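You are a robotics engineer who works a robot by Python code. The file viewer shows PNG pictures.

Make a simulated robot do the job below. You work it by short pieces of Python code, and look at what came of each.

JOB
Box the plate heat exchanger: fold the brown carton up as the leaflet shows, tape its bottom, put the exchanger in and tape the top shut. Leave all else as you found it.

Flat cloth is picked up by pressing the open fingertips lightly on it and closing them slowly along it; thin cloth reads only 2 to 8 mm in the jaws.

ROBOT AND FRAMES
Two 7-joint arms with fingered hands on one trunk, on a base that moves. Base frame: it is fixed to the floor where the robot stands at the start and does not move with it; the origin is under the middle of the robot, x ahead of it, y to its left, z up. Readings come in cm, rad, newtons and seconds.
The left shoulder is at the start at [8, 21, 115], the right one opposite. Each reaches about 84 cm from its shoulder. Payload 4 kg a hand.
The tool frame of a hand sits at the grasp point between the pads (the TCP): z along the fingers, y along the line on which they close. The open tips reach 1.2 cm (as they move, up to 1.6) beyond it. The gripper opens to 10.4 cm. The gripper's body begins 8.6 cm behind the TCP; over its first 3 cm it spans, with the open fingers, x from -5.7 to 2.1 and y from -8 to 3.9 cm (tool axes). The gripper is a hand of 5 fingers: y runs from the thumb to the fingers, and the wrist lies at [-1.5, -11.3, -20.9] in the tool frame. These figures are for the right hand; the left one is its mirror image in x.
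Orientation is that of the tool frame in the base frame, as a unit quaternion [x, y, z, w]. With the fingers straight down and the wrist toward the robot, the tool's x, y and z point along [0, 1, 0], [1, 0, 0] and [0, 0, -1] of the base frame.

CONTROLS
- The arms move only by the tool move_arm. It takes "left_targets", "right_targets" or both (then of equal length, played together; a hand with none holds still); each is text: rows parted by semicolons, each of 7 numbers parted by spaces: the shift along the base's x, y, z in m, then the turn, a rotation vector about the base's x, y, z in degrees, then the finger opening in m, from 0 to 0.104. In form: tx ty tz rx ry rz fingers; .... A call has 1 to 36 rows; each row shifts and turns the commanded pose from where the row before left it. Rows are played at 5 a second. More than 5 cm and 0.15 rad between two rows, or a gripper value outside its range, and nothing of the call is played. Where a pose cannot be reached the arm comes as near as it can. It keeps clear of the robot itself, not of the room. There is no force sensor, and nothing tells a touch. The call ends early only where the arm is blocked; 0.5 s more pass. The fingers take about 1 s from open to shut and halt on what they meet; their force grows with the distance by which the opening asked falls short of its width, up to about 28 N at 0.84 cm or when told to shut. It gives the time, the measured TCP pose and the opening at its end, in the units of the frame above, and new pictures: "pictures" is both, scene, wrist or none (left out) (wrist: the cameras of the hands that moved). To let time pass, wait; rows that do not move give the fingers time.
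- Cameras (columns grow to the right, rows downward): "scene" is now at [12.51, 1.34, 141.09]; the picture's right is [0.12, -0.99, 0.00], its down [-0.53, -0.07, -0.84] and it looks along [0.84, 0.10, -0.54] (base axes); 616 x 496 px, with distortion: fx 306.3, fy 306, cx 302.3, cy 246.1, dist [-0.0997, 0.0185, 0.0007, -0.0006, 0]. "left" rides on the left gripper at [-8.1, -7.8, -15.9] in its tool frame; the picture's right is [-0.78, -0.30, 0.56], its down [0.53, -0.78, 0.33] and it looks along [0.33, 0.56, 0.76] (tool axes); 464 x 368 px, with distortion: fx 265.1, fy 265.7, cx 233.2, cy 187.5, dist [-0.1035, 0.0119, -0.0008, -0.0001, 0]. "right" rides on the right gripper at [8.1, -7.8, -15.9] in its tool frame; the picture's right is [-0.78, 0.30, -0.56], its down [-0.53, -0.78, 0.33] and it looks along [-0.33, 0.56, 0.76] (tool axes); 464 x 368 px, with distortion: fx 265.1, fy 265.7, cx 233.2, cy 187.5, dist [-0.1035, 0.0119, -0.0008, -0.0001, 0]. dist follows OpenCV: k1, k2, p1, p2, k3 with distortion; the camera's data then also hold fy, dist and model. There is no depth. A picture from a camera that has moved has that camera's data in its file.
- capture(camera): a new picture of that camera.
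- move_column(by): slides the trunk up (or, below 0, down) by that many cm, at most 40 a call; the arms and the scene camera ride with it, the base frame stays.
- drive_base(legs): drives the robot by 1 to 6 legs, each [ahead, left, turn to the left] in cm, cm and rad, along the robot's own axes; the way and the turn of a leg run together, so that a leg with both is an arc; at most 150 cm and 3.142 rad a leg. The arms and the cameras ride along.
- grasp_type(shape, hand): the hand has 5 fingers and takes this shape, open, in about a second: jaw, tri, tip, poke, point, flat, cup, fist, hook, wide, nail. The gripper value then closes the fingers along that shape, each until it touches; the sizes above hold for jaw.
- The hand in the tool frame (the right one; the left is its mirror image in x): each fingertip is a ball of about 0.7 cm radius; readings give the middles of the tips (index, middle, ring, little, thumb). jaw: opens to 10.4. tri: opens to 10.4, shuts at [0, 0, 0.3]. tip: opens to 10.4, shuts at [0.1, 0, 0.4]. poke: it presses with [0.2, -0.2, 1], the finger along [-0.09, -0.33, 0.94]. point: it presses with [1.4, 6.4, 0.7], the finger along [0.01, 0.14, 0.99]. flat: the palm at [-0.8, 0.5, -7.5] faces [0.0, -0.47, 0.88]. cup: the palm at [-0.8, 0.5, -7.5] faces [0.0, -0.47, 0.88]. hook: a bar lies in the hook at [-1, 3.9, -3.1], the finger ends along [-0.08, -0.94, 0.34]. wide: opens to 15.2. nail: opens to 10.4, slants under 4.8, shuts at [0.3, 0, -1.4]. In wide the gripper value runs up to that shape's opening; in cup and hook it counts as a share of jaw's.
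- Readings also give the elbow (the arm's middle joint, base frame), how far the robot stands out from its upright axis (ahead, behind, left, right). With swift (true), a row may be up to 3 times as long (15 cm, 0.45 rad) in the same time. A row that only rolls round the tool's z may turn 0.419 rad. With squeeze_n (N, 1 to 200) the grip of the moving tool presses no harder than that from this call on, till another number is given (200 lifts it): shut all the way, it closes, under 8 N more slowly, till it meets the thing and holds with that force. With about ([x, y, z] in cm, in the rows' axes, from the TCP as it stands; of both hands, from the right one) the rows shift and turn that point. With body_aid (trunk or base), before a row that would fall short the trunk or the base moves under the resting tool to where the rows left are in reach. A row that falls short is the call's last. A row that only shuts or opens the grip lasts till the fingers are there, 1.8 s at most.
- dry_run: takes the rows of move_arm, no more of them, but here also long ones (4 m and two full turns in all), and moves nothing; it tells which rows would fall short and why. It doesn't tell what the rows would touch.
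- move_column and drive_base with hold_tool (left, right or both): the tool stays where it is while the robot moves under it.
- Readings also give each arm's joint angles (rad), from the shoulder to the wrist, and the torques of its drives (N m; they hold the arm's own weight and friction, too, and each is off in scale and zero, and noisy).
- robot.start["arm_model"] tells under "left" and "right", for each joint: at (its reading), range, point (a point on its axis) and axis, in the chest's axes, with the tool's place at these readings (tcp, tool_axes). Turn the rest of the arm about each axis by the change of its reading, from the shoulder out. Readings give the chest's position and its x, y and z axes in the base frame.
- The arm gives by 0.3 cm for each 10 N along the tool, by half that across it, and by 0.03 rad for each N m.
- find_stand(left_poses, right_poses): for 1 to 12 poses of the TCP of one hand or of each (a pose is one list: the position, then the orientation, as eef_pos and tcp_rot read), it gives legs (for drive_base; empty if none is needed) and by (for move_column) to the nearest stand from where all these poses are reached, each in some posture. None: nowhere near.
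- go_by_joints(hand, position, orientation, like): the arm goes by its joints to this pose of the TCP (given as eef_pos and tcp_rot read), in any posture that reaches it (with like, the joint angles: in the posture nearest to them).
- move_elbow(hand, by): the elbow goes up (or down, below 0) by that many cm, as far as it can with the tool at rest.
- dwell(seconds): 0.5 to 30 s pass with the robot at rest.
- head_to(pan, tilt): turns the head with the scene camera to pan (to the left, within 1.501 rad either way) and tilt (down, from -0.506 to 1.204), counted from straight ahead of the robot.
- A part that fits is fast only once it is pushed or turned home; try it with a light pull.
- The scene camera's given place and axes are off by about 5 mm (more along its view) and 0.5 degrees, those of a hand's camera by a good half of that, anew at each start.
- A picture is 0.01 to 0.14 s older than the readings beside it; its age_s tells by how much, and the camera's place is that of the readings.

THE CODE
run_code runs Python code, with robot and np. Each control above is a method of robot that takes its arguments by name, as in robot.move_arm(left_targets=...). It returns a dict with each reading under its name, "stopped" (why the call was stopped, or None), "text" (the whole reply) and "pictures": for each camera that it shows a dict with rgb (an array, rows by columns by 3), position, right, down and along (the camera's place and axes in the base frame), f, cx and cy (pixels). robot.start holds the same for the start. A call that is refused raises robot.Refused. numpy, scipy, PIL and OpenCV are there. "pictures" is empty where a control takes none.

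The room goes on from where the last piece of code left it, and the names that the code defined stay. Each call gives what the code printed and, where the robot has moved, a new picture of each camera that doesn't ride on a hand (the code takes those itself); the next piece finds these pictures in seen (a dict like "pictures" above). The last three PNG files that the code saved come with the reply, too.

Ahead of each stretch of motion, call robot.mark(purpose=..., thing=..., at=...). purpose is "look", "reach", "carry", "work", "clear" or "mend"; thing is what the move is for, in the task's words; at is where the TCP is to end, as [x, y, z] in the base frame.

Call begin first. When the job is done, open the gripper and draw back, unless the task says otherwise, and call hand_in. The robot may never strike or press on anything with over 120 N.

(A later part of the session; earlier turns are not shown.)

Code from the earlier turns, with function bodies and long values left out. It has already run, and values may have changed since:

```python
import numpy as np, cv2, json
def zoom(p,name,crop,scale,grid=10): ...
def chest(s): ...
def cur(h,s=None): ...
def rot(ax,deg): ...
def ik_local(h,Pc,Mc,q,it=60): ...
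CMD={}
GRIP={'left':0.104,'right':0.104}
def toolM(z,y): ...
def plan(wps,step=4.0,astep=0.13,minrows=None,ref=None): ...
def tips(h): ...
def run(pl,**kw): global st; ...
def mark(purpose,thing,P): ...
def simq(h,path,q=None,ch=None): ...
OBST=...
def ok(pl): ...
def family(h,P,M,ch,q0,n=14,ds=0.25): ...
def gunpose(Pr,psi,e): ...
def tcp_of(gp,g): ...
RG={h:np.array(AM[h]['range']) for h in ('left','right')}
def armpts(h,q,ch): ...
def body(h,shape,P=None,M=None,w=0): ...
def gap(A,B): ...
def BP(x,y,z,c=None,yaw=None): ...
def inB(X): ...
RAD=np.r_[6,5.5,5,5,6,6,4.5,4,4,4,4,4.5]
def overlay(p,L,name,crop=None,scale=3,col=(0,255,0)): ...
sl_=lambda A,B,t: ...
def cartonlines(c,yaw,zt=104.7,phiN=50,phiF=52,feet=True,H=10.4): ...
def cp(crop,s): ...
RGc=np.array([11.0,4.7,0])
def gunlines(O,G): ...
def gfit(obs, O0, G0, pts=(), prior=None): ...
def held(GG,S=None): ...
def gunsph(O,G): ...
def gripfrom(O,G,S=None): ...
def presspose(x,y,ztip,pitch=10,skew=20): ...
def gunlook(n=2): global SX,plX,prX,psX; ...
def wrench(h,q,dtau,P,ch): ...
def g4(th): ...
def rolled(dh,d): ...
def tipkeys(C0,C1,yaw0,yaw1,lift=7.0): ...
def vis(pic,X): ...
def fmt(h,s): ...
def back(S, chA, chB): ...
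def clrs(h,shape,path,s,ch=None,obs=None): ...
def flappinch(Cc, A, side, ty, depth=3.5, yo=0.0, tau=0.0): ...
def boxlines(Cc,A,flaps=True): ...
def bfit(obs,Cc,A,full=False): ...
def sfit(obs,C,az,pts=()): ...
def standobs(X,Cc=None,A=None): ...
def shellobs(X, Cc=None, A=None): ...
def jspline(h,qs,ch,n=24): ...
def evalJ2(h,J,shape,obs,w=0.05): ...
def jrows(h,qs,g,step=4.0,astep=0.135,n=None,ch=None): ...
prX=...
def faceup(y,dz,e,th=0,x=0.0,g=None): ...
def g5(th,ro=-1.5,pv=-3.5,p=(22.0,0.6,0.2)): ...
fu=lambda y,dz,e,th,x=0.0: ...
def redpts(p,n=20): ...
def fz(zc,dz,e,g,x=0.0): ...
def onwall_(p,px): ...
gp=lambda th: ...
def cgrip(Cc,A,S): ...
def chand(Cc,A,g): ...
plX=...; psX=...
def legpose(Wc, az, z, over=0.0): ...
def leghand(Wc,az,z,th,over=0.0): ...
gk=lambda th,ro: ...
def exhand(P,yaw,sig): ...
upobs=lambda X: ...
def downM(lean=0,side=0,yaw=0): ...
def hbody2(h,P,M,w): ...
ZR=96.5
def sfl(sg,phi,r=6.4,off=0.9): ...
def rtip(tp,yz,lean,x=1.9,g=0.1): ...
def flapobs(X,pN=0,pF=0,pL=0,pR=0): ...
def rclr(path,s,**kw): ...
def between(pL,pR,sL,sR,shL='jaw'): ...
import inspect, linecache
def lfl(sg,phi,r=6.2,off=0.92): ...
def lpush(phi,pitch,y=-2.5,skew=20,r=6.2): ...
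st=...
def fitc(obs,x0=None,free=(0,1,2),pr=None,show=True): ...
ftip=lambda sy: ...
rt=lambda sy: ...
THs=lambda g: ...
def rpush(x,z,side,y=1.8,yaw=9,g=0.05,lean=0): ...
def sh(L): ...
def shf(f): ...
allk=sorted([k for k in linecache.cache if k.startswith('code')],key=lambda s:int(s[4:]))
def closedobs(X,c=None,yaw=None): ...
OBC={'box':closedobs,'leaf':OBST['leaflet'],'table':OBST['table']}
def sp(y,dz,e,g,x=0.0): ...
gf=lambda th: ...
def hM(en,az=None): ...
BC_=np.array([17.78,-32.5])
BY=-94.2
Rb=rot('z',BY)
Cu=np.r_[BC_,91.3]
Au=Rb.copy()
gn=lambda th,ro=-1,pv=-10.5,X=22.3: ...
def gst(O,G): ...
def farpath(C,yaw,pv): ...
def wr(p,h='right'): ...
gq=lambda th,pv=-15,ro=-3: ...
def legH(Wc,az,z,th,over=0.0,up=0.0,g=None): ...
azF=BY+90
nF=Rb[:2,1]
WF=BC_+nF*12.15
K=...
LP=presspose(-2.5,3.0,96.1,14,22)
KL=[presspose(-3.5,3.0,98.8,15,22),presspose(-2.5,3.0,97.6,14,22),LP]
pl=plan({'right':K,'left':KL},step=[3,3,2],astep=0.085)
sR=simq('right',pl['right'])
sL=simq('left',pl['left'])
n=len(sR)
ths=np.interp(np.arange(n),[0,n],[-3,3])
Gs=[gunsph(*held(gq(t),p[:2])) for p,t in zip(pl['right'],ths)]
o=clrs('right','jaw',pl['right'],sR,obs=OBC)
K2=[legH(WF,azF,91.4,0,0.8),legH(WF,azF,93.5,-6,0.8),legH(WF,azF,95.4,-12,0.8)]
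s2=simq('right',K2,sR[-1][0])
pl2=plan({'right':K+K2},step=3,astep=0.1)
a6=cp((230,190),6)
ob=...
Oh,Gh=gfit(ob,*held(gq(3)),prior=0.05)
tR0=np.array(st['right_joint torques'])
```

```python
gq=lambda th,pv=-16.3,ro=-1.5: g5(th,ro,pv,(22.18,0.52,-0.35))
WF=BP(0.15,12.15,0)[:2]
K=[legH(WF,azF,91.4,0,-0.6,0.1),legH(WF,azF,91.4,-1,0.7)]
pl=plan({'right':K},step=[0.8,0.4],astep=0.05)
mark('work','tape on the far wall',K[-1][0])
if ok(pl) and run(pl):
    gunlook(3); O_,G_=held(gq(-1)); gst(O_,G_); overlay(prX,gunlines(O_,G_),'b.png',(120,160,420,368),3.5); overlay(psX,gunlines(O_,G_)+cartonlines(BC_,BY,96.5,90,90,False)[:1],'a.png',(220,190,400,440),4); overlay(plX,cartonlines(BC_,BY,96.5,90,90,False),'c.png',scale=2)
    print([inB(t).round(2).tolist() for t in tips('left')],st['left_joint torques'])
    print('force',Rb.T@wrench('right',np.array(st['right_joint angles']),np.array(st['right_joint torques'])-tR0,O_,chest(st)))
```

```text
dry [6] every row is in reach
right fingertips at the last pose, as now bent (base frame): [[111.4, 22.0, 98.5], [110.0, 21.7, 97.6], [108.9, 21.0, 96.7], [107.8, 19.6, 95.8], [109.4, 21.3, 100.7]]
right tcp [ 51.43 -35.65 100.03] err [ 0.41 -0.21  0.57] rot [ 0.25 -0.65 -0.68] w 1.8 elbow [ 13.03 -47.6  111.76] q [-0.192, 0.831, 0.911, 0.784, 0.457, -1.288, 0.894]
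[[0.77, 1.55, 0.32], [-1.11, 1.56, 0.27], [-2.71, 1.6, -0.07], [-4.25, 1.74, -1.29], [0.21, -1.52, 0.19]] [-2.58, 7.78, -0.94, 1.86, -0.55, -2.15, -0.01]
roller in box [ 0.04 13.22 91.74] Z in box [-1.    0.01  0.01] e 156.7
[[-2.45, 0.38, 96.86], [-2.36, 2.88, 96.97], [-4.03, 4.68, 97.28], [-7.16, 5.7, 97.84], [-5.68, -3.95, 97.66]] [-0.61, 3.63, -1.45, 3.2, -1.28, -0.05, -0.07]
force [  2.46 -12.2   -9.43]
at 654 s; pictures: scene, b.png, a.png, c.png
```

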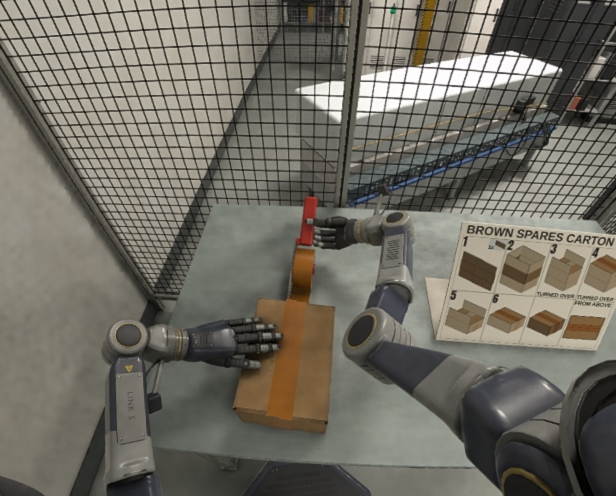

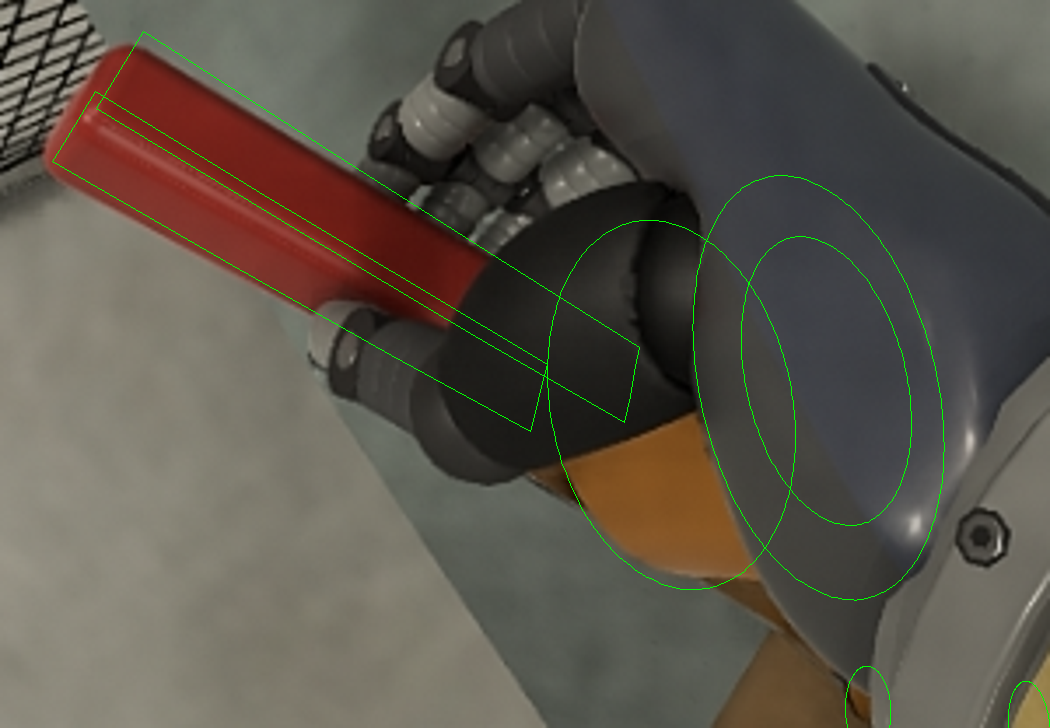

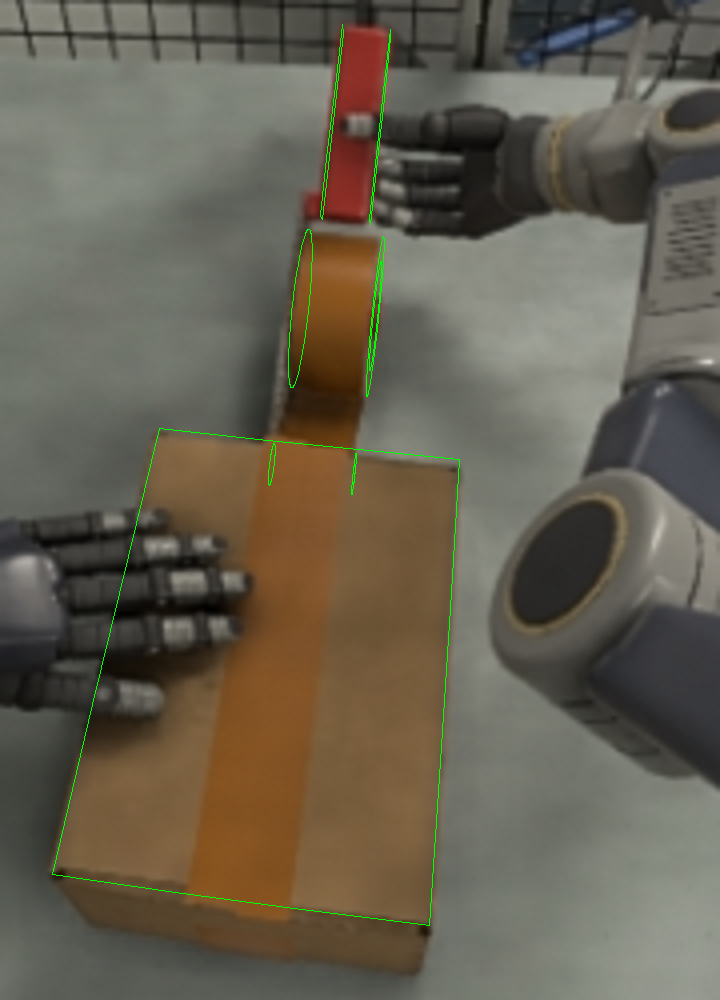

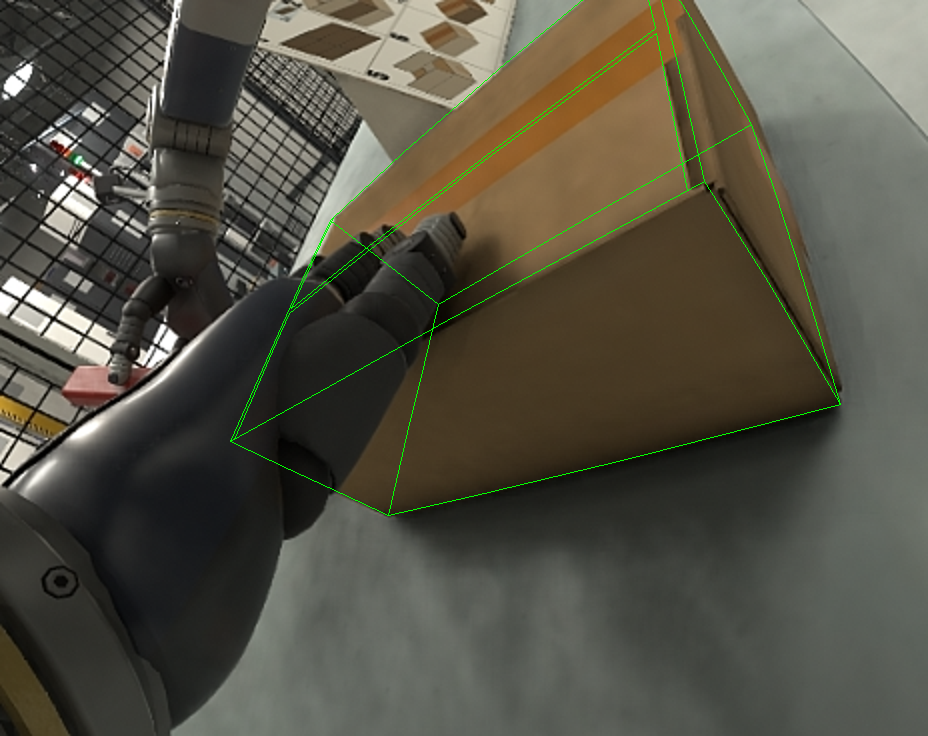

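```python
for ths_ in ((-1,-2,-3),(-2,-4,-6),(-3,-6,-10)):
    K=[legH(WF,azF,z,t,o,up) for z,t,o,up in zip((92.5,93.8,95.2),ths_,(0.75,0.8,0.8),(0,0,0))]
    pl=plan({'right':K},step=0.5,astep=0.04); s2=simq('right',pl['right']); print(len(s2),fmt('right',s2),s2[-1][0].round(2),K[-1][0].round(2)); clrs('right','jaw',pl['right'],s2,obs=OBC); ok(pl)
```

```text
9 e0.0 m[1.7, 1.2, 1.7, 0.3, 2.4, 0.7, 1.9] [ 0.02  1.    0.85  0.32  0.3  -1.24  1.06] [ 52.41 -35.54  96.27]
right {'box': (10.8, 0), 'leaf': (8.3, 0), 'table': (4.5, 8), 'gun': (293.9, 0)}
dry [9] every row is in reach
right fingertips at the last pose, as now bent (base frame): [[112.5, 22.4, 95.1], [110.8, 21.9, 94.5], [109.4, 21.1, 94.1], [108.3, 19.7, 93.6], [111.3, 21.9, 97.8]]
9 e0.0 m[1.7, 1.2, 1.7, 0.3, 2.4, 0.7, 2.0] [ 0.01  0.97  0.86  0.35  0.33 -1.23  1.  ] [ 52.41 -35.54  96.27]
right {'box': (10.7, 0), 'leaf': (8.3, 0), 'table': (4.3, 8), 'gun': (293.9, 0)}
dry [9] every row is in reach
right fingertips at the last pose, as now bent (base frame): [[112.5, 22.4, 95.1], [110.9, 22.0, 94.5], [109.6, 21.2, 94.0], [108.4, 19.7, 93.4], [111.3, 21.8, 97.8]]
9 e0.0 m[1.7, 1.2, 1.7, 0.4, 2.4, 0.7, 2.1] [-0.01  0.95  0.87  0.39  0.37 -1.21  0.93] [ 52.41 -35.54  96.27]
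right {'box': (10.7, 0), 'leaf': (8.2, 1), 'table': (4.1, 8), 'gun': (293.9, 0)}
dry [9] every row is in reach
right fingertips at the last pose, as now bent (base frame): [[112.6, 22.4, 95.2], [111.0, 22.0, 94.5], [109.7, 21.2, 93.8], [108.6, 19.8, 93.1], [111.2, 21.8, 97.8]]
at 654 s; pictures: scene
```

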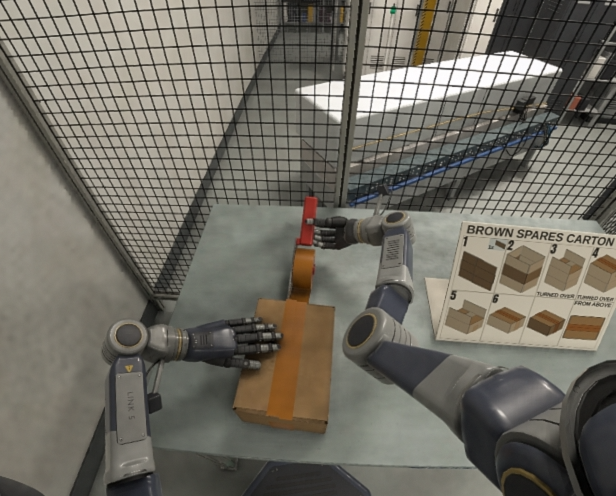

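```python
K=[legH(WF,azF,z,t,o) for z,t,o in zip((92.5,93.8,95.2),(-2,-3.5,-5),(0.75,0.8,0.8))]
pl=plan({'right':K},step=0.45,astep=0.04)
if run(pl):
    gunlook(3); O_,G_=held(gq(-5)); gst(O_,G_); overlay(prX,gunlines(O_,G_),'b.png',(120,160,420,368),3.5); zoom(psX,'a.png',(250,195,370,325),8); overlay(plX,cartonlines(BC_,BY,96.5,90,90,False),'c.png',scale=2)
    print([inB(t).round(2).tolist() for t in tips('left')],st['left_joint torques'])
    print('force',Rb.T@wrench('right',np.array(st['right_joint angles']),np.array(st['right_joint torques'])-tR0,O_,chest(st)))
```

```text
right tcp [ 53.   -35.78  96.86] err [ 0.59 -0.23  0.59] rot [ 0.18 -0.3  -0.82] w 1.83 elbow [ 16.99 -51.29 115.01] q [-0.003, 0.974, 0.859, 0.389, 0.332, -1.243, 1.037]
[[0.59, 1.61, 0.23], [-1.11, 1.56, 0.27], [-2.65, 1.44, -0.23], [-4.16, 1.46, -1.23], [0.31, -1.55, 0.21]] [-3.11, 10.36, -0.57, 1.37, -0.44, -2.26, -0.17]
roller in box [ 0.02 13.22 95.68] Z in box [-1.    0.01  0.  ] e 175.6
[[-2.47, 0.47, 97.19], [-2.24, 2.84, 97.01], [-4.1, 4.72, 97.16], [-7.22, 5.81, 97.61], [-5.66, -3.89, 97.54]] [-0.42, 2.71, -1.23, 4.22, -0.9, -0.39, 0.11]
force [  1.19 -13.03  -4.45]
at 657 s; pictures: scene, b.png, a.png, c.png
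```

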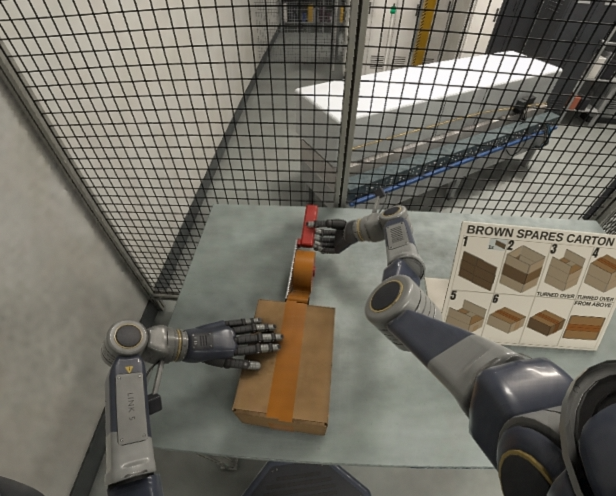

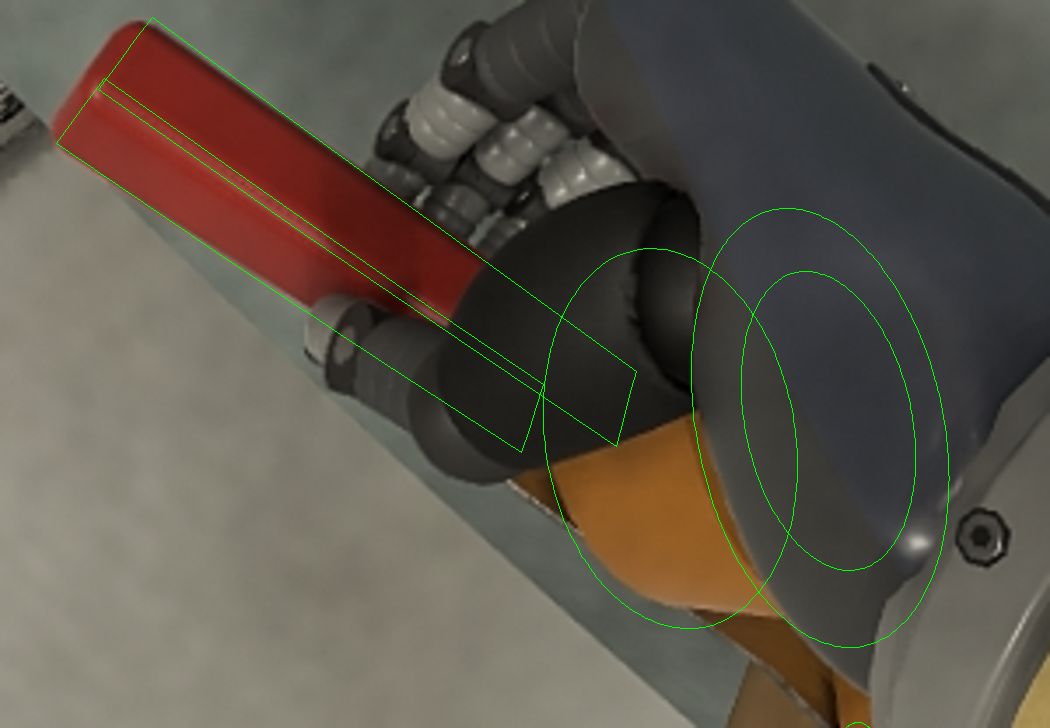

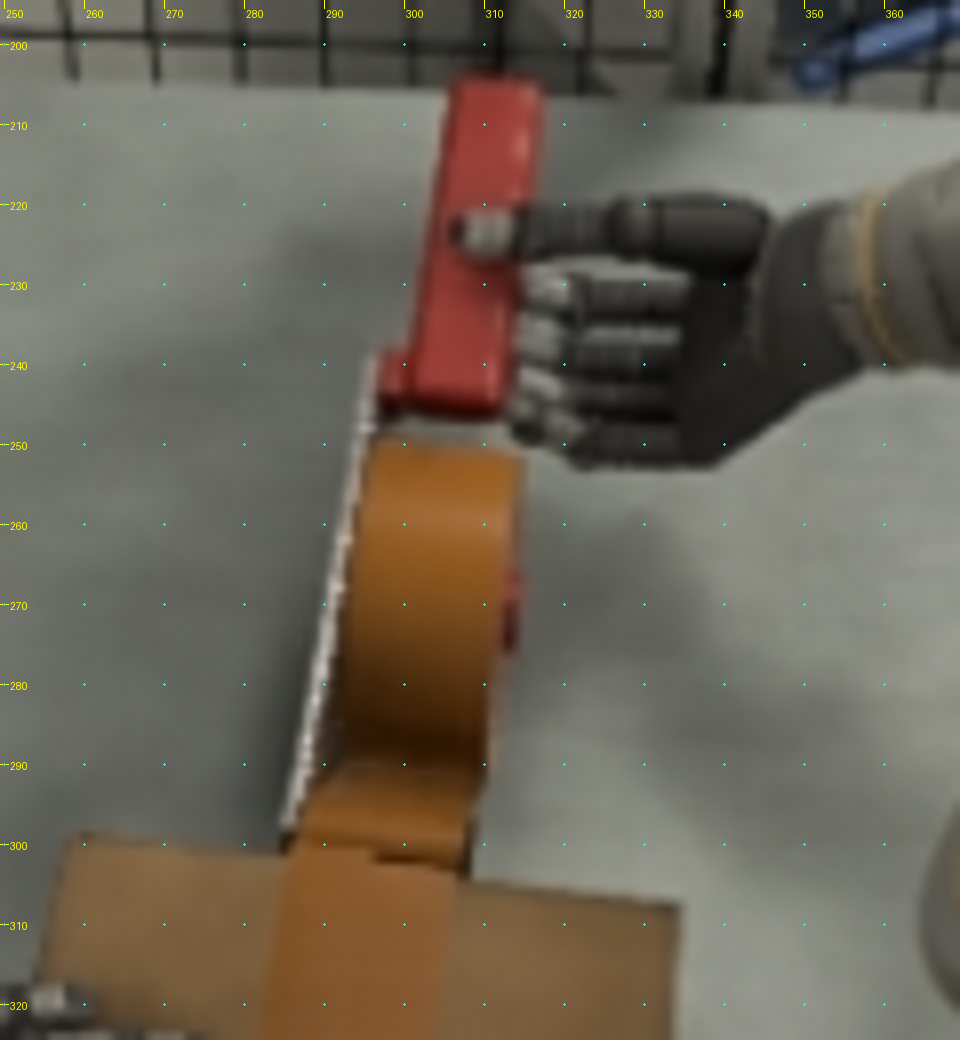

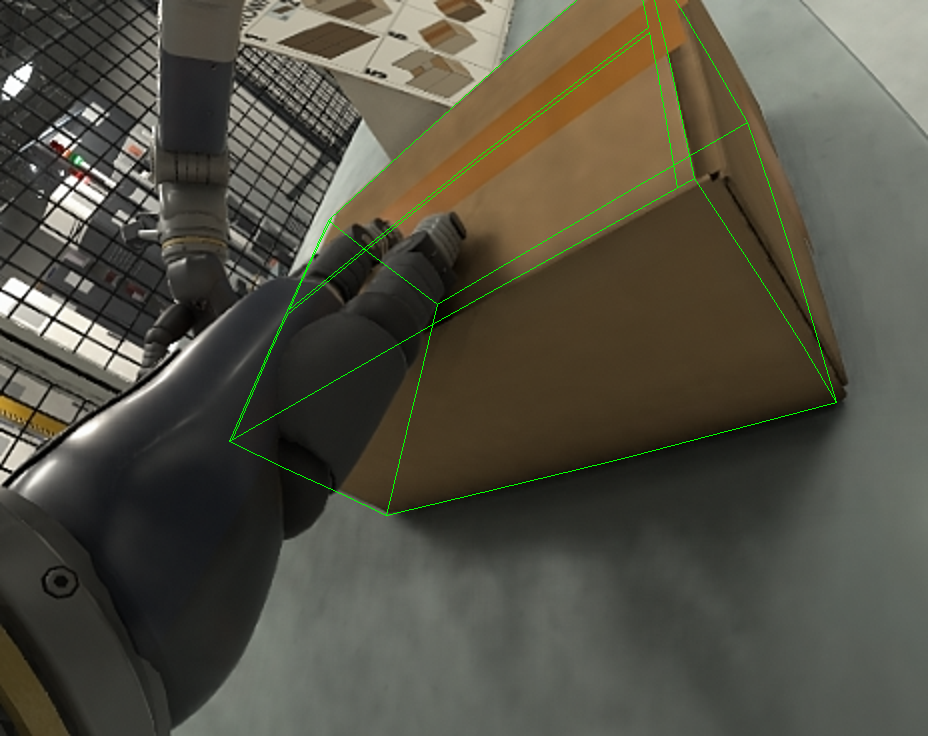

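```python
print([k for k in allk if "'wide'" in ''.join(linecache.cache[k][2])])
chN=chest(st); qL=np.array(st['left_joint angles']); qR=np.array(st['right_joint angles'])
def twM(phi,lean=0,side=0): return rot('z',phi)@rot('v',lean)@rot('u',side)@toolM([0,0,-1],[1,0,0])
Cc=np.array([17.5,-32.0])
for lean in (0,):
  for phi in range(-165,76,20):
    P=np.r_[Cc,95.6]; M=twM(phi,lean); best=None
    for q0_ in (qL,np.array([0.5,1.0,-0.9,1.3,-1.7,1.6,1.8]),np.array([1.1,1.0,-1.8,1.7,-1.0,1.0,1.0]),np.array([0.6,0.7,-0.9,1.7,-0.5,1.5,0.0]),np.array([0.5,1.4,-1.5,1.4,-2.0,1.4,2.6])):
        q,e=ik_local('left',chN[1].T@(P-chN[0]),chN[1].T@M,q0_)
        if e>0.3: continue
        for x,el in family('left',P,M,chN,q,n=10):
            mg=min(np.minimum(x-RG['left'][:,0],RG['left'][:,1]-x))
            if x[5]>0 and (best is None or mg>best[0]): best=(mg,x,el)
    print(phi,None if best is None else ('%.2f'%best[0],best[1].round(2).tolist(),best[2].round(0).tolist()))
```

```text
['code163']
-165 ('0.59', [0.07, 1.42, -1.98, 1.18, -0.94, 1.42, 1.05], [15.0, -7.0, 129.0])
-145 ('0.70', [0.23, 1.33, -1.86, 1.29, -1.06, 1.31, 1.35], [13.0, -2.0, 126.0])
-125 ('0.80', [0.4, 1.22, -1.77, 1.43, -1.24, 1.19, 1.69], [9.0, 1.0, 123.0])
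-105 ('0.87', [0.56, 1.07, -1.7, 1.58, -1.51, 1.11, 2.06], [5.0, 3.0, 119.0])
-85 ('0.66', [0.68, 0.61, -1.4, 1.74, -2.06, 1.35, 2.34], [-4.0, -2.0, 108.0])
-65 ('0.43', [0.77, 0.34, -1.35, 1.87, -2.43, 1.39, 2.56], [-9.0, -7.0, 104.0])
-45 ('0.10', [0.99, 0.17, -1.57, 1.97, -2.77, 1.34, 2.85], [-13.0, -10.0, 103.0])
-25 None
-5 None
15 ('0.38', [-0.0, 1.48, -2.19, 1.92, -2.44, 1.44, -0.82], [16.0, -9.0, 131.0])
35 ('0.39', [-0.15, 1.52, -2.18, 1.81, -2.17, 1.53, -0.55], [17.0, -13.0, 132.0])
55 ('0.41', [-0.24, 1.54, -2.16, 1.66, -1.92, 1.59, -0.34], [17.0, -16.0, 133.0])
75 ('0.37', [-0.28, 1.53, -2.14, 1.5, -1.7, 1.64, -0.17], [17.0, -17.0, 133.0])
at 657 s; pictures: none, as the robot has not moved
```

```python
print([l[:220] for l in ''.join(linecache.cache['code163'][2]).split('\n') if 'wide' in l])
HANG=tcp_of(gunpose([35,-50,104],-6,110),gq(-3))+(0.0,)
K=[legH(WF,azF,95.0,-5,-0.5),legH(WF,azF,92.6,0,-1.3,1.2),tcp_of(gunpose(np.r_[WF+nF*4.0+[0,-1],96.5],azF,143),gq(2))+(0.0,),tcp_of(gunpose([34.5,-42,102],-5,122),gq(-1))+(0.0,),HANG]
LH=CMD['left']; LUP=(np.array([17.3,-27.0,101.5]),twM(-76,-8))
KL=[LH,LH,(LH[0]+[0,0.5,2.5],LH[1]),(LH[0]*0.4+LUP[0]*0.6+[0,0,1.5],sl_(LH[1],LUP[1],0.6)),LUP]
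pl=plan({'right':K,'left':KL},step=[0.6,1.5,2.5,3,3],astep=0.085); sR=simq('right',pl['right']); sL=simq('left',pl['left']); n=len(sR); print(n,fmt('right',sR),sR[-1][0].round(2),sR[-1][2].round(0),sR[-1][3].round(0),fmt('left',sL))
ths=np.interp(np.arange(n),[0,3,6,10,n],[-5,-3,1,2,-3])
Gs=[gunsph(*held(gq(t),p[:2])) for p,t in zip(pl['right'],ths)]
for f in (closedobs,OBST['table'],OBST['leaflet']): print([round(float((f(g[:,:3])-g[:,3]).min()),1) for g in Gs])
o=clrs('right','jaw',pl['right'],sR,obs=OBC); o=clrs('left','flat',pl['left'],sL,obs=OBC); print(np.round(o['box'],1)); print(ok(pl))
RB=np.r_[body('right','jaw',*HANG[:2],0.02),np.c_[armpts('right',sR[-1][0],chN),RAD],Gs[-1]]
q=np.array([0.68,0.61,-1.4,1.74,-2.06,1.35,2.34])
for phi in range(-75,-260,-20):
    P=np.r_[Cc,95.6]; M=twM(phi); r=simq('left',[(P,M)],q); q=r[0][0]
    LB=np.r_[hbody2('left',P,M,0.152),np.c_[armpts('left',q,chN),RAD]]; print(phi,fmt('left',r),q.round(2),r[0][2].round(0),'gap %.1f'%gap(LB,RB))
```

```text
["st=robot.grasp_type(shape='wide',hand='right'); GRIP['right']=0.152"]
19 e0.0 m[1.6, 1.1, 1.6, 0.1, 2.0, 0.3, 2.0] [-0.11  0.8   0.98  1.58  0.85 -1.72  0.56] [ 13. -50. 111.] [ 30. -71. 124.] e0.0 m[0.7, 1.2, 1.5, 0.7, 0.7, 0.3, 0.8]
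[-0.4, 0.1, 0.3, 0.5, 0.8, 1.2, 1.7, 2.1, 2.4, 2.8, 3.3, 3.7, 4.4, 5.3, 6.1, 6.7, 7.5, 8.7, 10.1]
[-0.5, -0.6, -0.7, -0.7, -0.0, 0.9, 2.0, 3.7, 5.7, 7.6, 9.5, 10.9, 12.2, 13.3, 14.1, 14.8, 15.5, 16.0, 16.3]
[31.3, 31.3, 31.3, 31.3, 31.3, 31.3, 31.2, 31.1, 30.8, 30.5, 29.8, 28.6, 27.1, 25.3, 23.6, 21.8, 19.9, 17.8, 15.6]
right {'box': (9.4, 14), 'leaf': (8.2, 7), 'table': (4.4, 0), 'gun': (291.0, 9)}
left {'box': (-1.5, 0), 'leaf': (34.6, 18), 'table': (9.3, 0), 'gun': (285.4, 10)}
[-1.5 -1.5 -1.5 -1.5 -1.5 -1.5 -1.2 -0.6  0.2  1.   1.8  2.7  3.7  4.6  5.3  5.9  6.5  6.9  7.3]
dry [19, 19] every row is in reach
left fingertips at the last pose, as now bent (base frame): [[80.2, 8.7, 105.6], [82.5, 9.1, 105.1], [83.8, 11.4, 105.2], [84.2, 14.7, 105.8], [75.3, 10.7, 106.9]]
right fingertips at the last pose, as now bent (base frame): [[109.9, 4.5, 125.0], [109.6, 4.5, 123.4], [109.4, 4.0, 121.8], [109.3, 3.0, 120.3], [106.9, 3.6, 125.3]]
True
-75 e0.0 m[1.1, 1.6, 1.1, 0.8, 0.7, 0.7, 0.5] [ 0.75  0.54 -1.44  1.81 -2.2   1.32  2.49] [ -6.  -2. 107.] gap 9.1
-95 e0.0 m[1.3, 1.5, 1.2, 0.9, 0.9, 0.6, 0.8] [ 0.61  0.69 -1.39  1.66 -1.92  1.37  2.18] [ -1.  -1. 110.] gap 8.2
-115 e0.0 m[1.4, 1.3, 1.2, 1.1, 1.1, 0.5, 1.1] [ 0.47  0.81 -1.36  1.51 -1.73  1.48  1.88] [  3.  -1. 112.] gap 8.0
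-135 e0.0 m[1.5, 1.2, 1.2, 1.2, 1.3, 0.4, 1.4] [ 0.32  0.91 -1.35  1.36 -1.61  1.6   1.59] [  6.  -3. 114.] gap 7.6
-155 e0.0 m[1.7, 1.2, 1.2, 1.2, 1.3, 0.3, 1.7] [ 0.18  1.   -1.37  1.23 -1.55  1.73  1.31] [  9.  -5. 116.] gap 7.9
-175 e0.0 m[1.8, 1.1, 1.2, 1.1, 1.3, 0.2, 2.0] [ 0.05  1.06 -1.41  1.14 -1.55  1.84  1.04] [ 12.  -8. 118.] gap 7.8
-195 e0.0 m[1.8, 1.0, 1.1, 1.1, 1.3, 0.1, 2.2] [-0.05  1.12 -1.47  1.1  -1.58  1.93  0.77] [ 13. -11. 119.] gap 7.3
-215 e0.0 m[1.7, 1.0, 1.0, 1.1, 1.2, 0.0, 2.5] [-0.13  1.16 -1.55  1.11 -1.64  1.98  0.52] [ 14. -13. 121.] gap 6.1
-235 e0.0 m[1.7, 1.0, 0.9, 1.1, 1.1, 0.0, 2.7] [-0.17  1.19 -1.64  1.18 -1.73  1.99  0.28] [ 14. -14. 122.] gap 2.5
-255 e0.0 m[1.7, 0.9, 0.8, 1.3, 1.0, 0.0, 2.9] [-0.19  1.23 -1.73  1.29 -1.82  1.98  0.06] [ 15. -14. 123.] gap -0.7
at 657 s; pictures: scene
```

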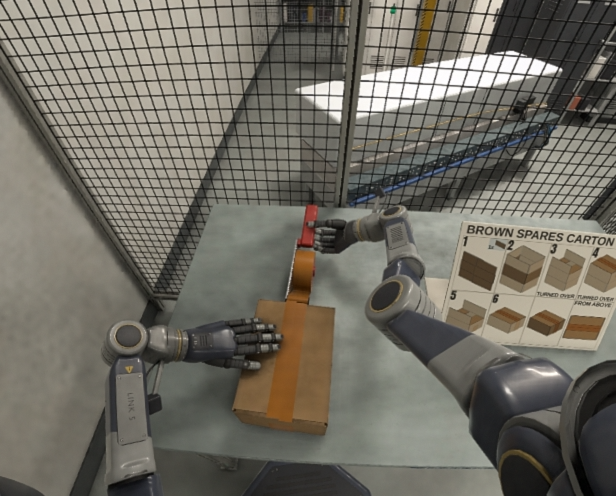

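```python
Cc=np.array([17.3,-32.4]); LUP=(np.r_[Cc,100.5],twM(-160))
HANG=tcp_of(gunpose([35,-48,104],-6,110),gq(-3))+(0.0,); K[-1]=HANG
KL=[LH,LH,(LH[0]+[0,0.5,3.0],LH[1]),(LH[0]*0.5+LUP[0]*0.5+[0,0,3],sl_(LH[1],LUP[1],0.42)),LUP]
pl=plan({'right':K,'left':KL},step=[0.6,1.5,2.5,3,3],astep=[0.085,0.085,0.085,0.13,0.14]); sR=simq('right',pl['right']); sL=simq('left',pl['left']); n=len(sR); print(n,fmt('right',sR),fmt('left',sL),sL[-1][0].round(2))
o=clrs('left','flat',pl['left'],sL,obs=OBC); print(np.round(o['box'],1)); o2=clrs('right','jaw',pl['right'],sR,obs=OBC)
gp_=[gap(np.r_[body('left','flat',*l[:2]),np.c_[armpts('left',a[0],chN),RAD]],np.r_[body('right','jaw',*r[:2],0.02),np.c_[armpts('right',b[0],chN),RAD],gunsph(*held(gq(0),r[:2]))]) for l,r,a,b in zip(pl['left'],pl['right'],sL,sR)]; print(np.round(gp_,1))
if min(gp_)>3 and min(o['box'][9:])>0.5 and ok(pl):
    mark('clear','tape gun',HANG[0])
    if run(pl):
        mark('reach','brown carton',np.r_[Cc,95.6]); st=robot.grasp_type(shape='wide',hand='left'); GRIP['left']=0.152
        print(st['left_fingertips'],[inB(t).round(2).tolist() for t in tips('left')])
        gunlook(3); O_,G_=held(gq(-3)); overlay(prX,gunlines(O_,G_),'b.png',scale=2); zoom(plX,'c.png',(0,0,464,368),2.5,20); zoom(psX,'a.png',(200,270,370,450),5)
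```

```text
22 e0.0 m[1.6, 1.1, 1.6, 0.1, 2.0, 0.3, 2.0] e0.0 m[0.7, 1.2, 1.4, 0.8, 0.7, 0.1, 1.3] [ 0.1   0.97 -1.15  1.28 -1.64  1.94  1.34]
left {'box': (-1.5, 0), 'leaf': (34.5, 18), 'table': (9.3, 0), 'gun': (283.4, 12)}
[-1.5 -1.5 -1.5 -1.5 -1.5 -1.5 -1.1 -0.4  0.6  1.5  2.3  3.1  3.9  4.5  4.8  4.9  5.   5.1  5.1  5.   5.   4.8]
right {'box': (9.4, 14), 'leaf': (8.2, 7), 'table': (4.4, 0), 'gun': (291.0, 9)}
[ 7.7  8.1  8.4  8.6  8.7  8.7  9.2  9.5  9.8 10.2 11.2 11.7 10.   8.2  7.   6.4  5.6  5.2  4.9  4.4  4.2  4.2]
dry [22, 22] every row is in reach
left fingertips at the last pose, as now bent (base frame): [[69.6, 6.5, 103.3], [70.3, 4.3, 102.6], [72.6, 3.2, 102.9], [75.8, 3.1, 103.8], [70.8, 11.5, 105.2]]
right fingertips at the last pose, as now bent (base frame): [[109.2, 6.4, 125.1], [108.9, 6.4, 123.4], [108.7, 5.9, 121.8], [108.6, 4.8, 120.3], [106.2, 5.5, 125.3]]
right tcp [ 42.88 -48.95 124.75] err [-0.12  0.25  0.09] rot [ 0.04  0.16 -0.09] w 1.88 elbow [ 12.12 -48.78 110.43] q [-0.164, 0.773, 0.972, 1.623, 0.85, -1.684, 0.592]
left tcp [ 17.27 -32.21 100.46] err [-0.03  0.19 -0.04] rot [-0.32  0.16  0.07] w 9.6 elbow [ 11.29  -4.54 119.58] q [0.161, 1.126, -1.389, 1.3, -1.417, 1.782, 1.351]
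[[-0.6, 8.31, -1.5], [1.02, 8.42, -1.39], [2.83, 8.69, -1.76], [4.6, 7.6, -3.59], [-0.83, -7.61, -0.89]] [[2.63, -8.34, 101.99], [4.15, -7.77, 101.89], [5.91, -7.27, 102.26], [7.07, -5.54, 104.09], [-4.12, 6.08, 101.3]]
[[0.71, 1.55, 0.31], [-1.11, 1.56, 0.27], [-2.64, 1.6, -0.05], [-4.22, 1.49, -1.18], [0.1, -1.52, 0.09]] [-0.47, 13.39, -1.67, 5.4, 1.94, 0.98, 0.16]
at 663 s; pictures: scene, b.png, c.png, a.png
```

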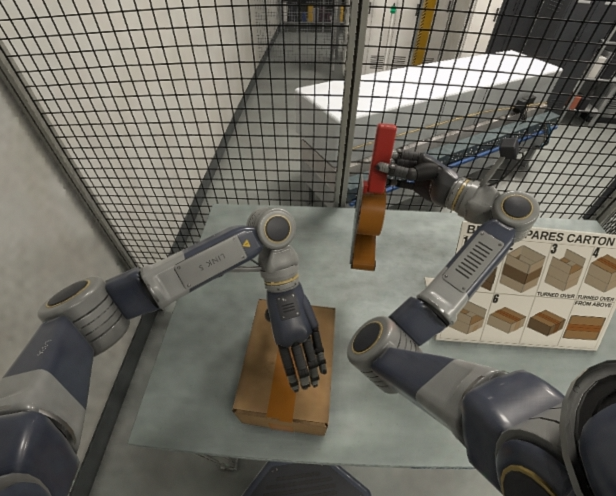

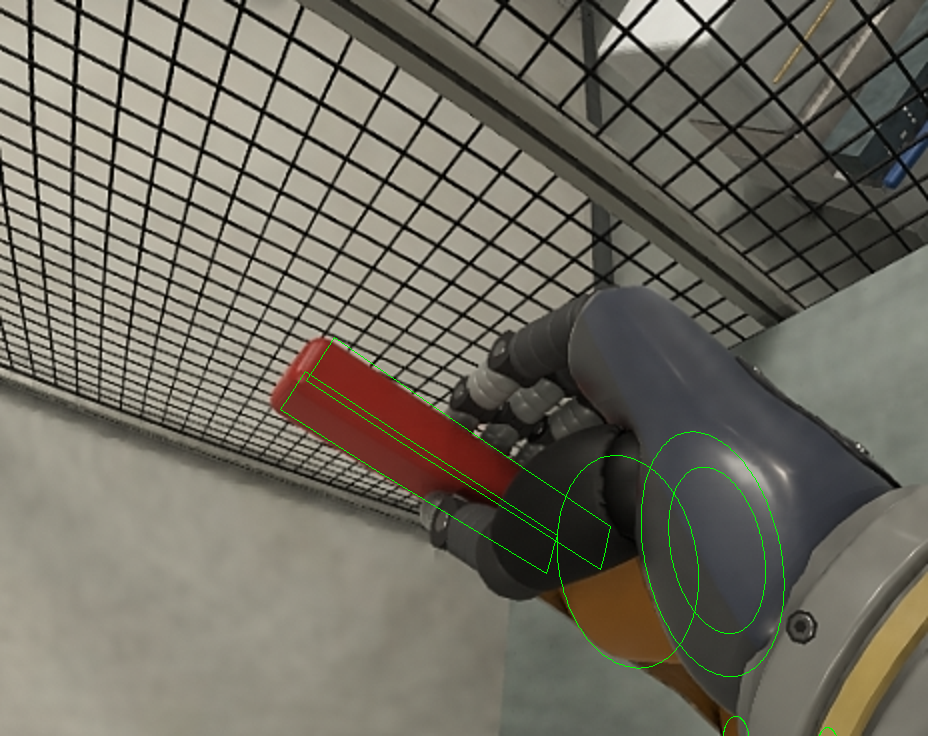

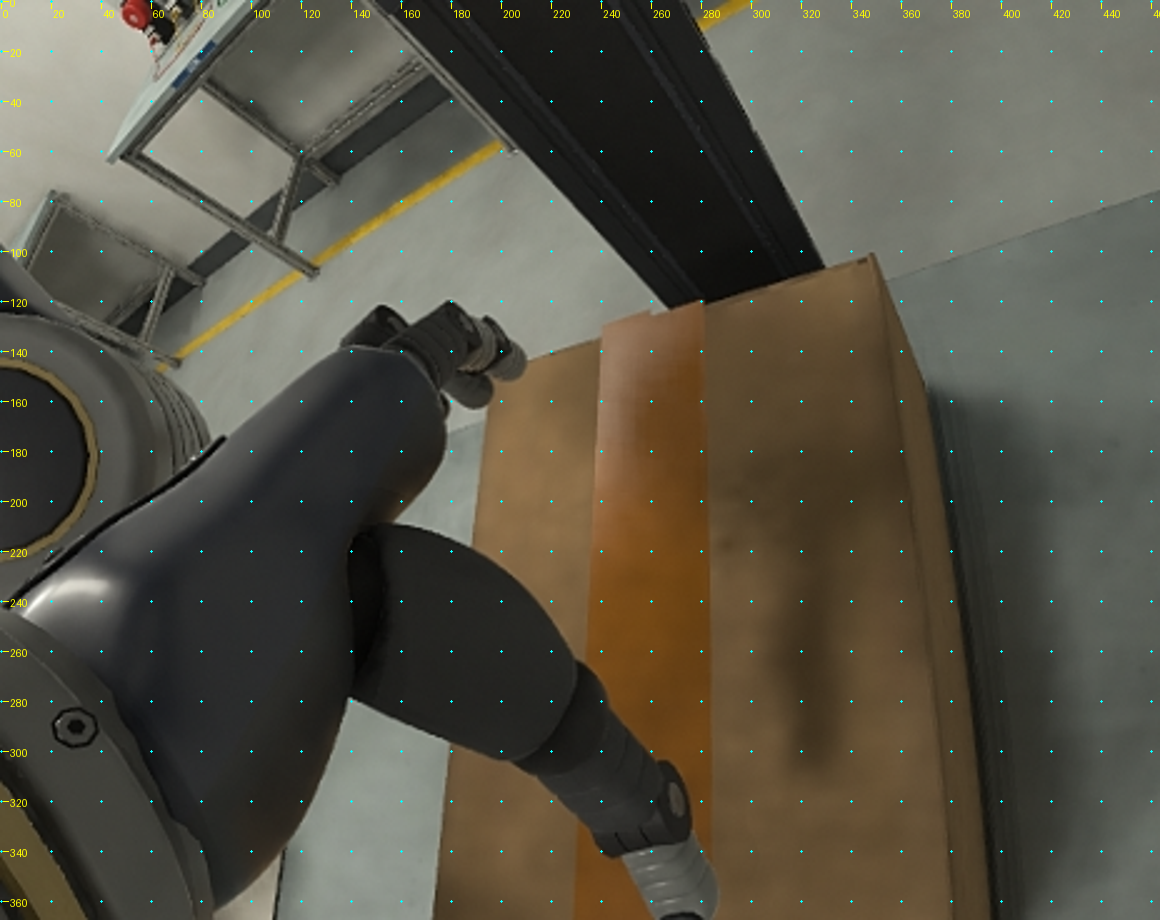

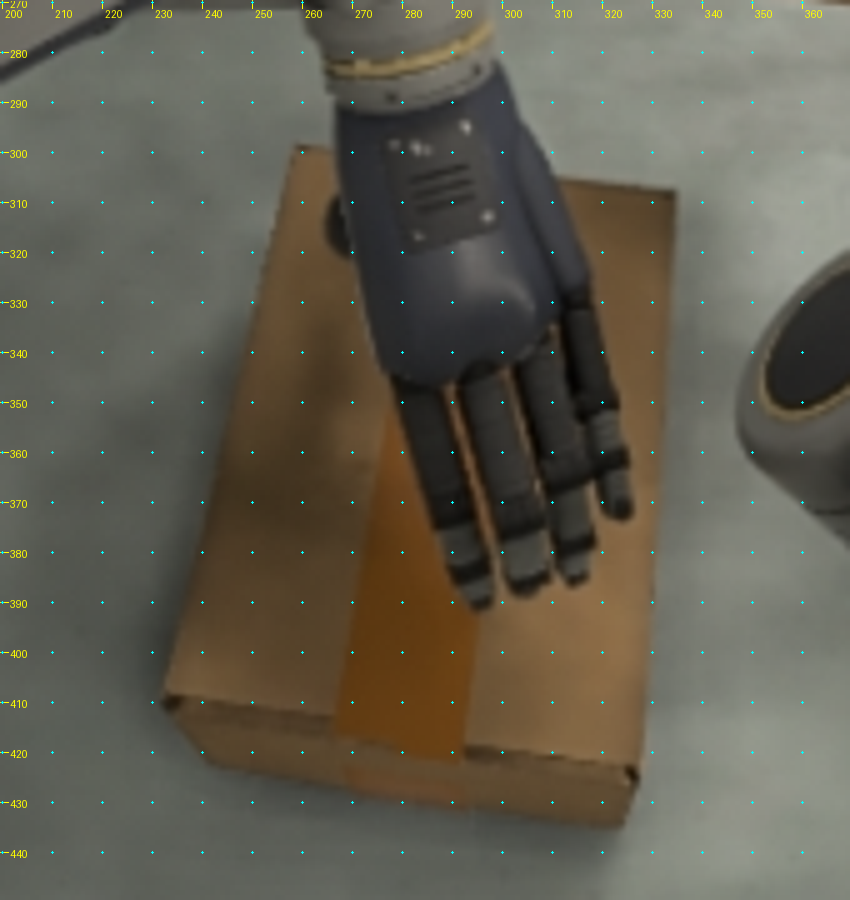

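```python
def setbox(x):
    global BC_,BY,Rb,Cu,Au
    BC_=np.array(x[:2],float); BY=float(x[2]); Rb=rot('z',BY); Cu=np.r_[BC_,91.3]; Au=Rb.copy()
ob=[(psX,258.3,298.7,(-8.7,12.1,ZR)),(psX,232,409.5,(-8.7,-12.1,ZR)),(psX,335,307.5,(8.7,12.1,ZR)),(psX,327.3,424,(8.7,-12.1,ZR)),(plX,349,101,(-8.7,-12.1,ZR)),(plX,370,154,(-8.7,-12.1,86.2))]
setbox(fitc(ob))
def tw(phi,C,z=95.1,lean=3.3): M=twM(phi,lean); return np.r_[C,z]-twM(phi)@[0.1,0.4,0],M,0.152
tL0=np.array(st['left_joint torques'])
pl=plan({'left':[tw(-160,BC_,96.6),tw(-160,BC_)]},step=[2,0.5])
if ok(pl) and run(pl):
    print(st['left_fingertips'],[inB(t).round(2).tolist() for t in tips('left')],st['left_joint torques'])
    print('force',wrench('left',np.array(st['left_joint angles']),np.array(st['left_joint torques'])-tL0,cur('left')[0],chest(st)))
    C1=np.array([16.8,-32.4]); Kt=[tw(-160+a,BC_+(C1-BC_)*a/90) for a in (30,60,90)]
    plT=plan({'left':Kt},astep=0.11); s=simq('left',plT['left']); print(len(s),fmt('left',s),s[-1][0].round(2)); print(ok(plT))
    RB=np.r_[body('right','jaw',*cur('right'),0.02),np.c_[armpts('right',np.array(st['right_joint angles']),chN),RAD],gunsph(*held(gq(-3)))]
    print([round(gap(np.r_[hbody2('left',p[0],p[1],0.152),np.c_[armpts('left',x[0],chN),RAD]],RB),1) for p,x in zip(plT['left'],s)],'carton sweep vs right arm',round(float((np.maximum(np.linalg.norm(RB[:,:2]-BC_,axis=1)-15,RB[:,2]-96.8)-RB[:,3]).min()),1))
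```

```text
fit [ 17.43 -32.61 -94.27] res [[0.17, -0.2], [-0.04, 0.24], [0.09, -0.41], [0.07, -0.06], [0.15, -0.11], [0.02, -0.2]]
dry [5] every row is in reach
left fingertips at the last pose, as now bent (base frame): [[71.5, 7.2, 96.1], [72.6, 5.9, 96.0], [73.6, 4.5, 96.3], [75.2, 3.6, 98.4], [84.2, 17.8, 96.9]]
left tcp [ 17.88 -32.26  95.75] err [0.11 0.12 0.65] rot [-1.39  2.37  0.32] w 15.16 elbow [ 10.76  -5.25 117.96] q [0.152, 1.065, -1.449, 1.225, -1.485, 1.702, 1.258]
[[-0.6, 8.31, -1.5], [1.06, 8.38, -1.54], [2.77, 8.38, -1.7], [4.56, 7.67, -3.79], [-0.05, -8.3, -1.46]] [[2.52, -7.4, 97.16], [4.06, -6.78, 97.21], [5.61, -6.07, 97.39], [6.94, -4.7, 99.5], [-3.89, 7.93, 97.3]] [-3.04, 7.24, -1.85, 2.62, -0.89, -0.4, 0.03]
force [ -4.06  -3.28 -17.82]
15 e0.0 m[1.1, 1.1, 0.9, 0.7, 0.6, 0.4, 0.2] [ 0.76  0.7  -1.64  1.86 -2.22  1.19  2.77]
dry [15] every row is in reach
left fingertips at the last pose, as now bent (base frame): [[82.0, 5.4, 96.1], [83.3, 6.4, 96.1], [84.5, 7.4, 96.3], [85.6, 9.1, 98.5], [71.6, 18.3, 97.1]]
True
[7.0, 7.1, 7.4, 7.4, 7.4, 7.6, 7.8, 7.9, 8.0, 7.9, 8.0, 8.2, 8.5, 8.8, 8.9] carton sweep vs right arm 6.3
at 665 s; pictures: scene
```

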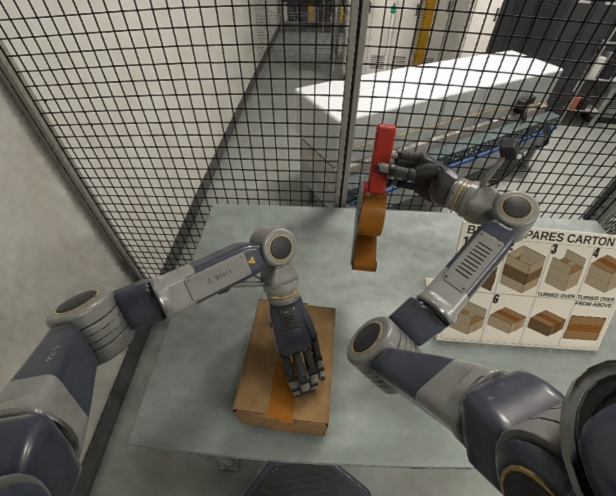

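```python
Kt=[tw(-160,BC_,95.05,0.8)]+[tw(-160+a,BC_+(C1-BC_)*a/90,95.05,0.8) for a in (30,60,90)]
plT=plan({'left':Kt},astep=0.11)
mark('work','brown carton',Kt[-1][0])
if run(plT):
    print(st['left_fingertips'],st['left_joint torques'])
    gunlook(3); zoom(plX,'c.png',(0,0,464,368),2.5,20); zoom(psX,'a.png',(180,270,380,450),5)
```

```text
left tcp [ 16.32 -32.42  95.68] err [-0.24 -0.37  0.63] rot [-1.45 -1.06 -1.02] w 15.15 elbow [ -4.84   1.45 109.34] q [0.833, 0.663, -1.653, 1.876, -2.194, 1.152, 2.686]
[[-0.63, 8.19, -1.44], [1.15, 8.19, -1.36], [2.77, 8.38, -1.7], [4.66, 7.75, -3.8], [-0.04, -8.48, -1.54]] [1.57, 6.87, -0.25, 0.04, -1.57, 0.9, 0.31]
[[0.45, 1.61, 0.37], [-1.11, 1.56, 0.27], [-2.69, 1.54, -0.14], [-4.31, 1.37, -1.34], [-0.01, -1.48, 0.16]] [-0.61, 13.57, -1.69, 5.1, 1.88, 1.0, 0.17]
at 668 s; pictures: scene, c.png, a.png
```

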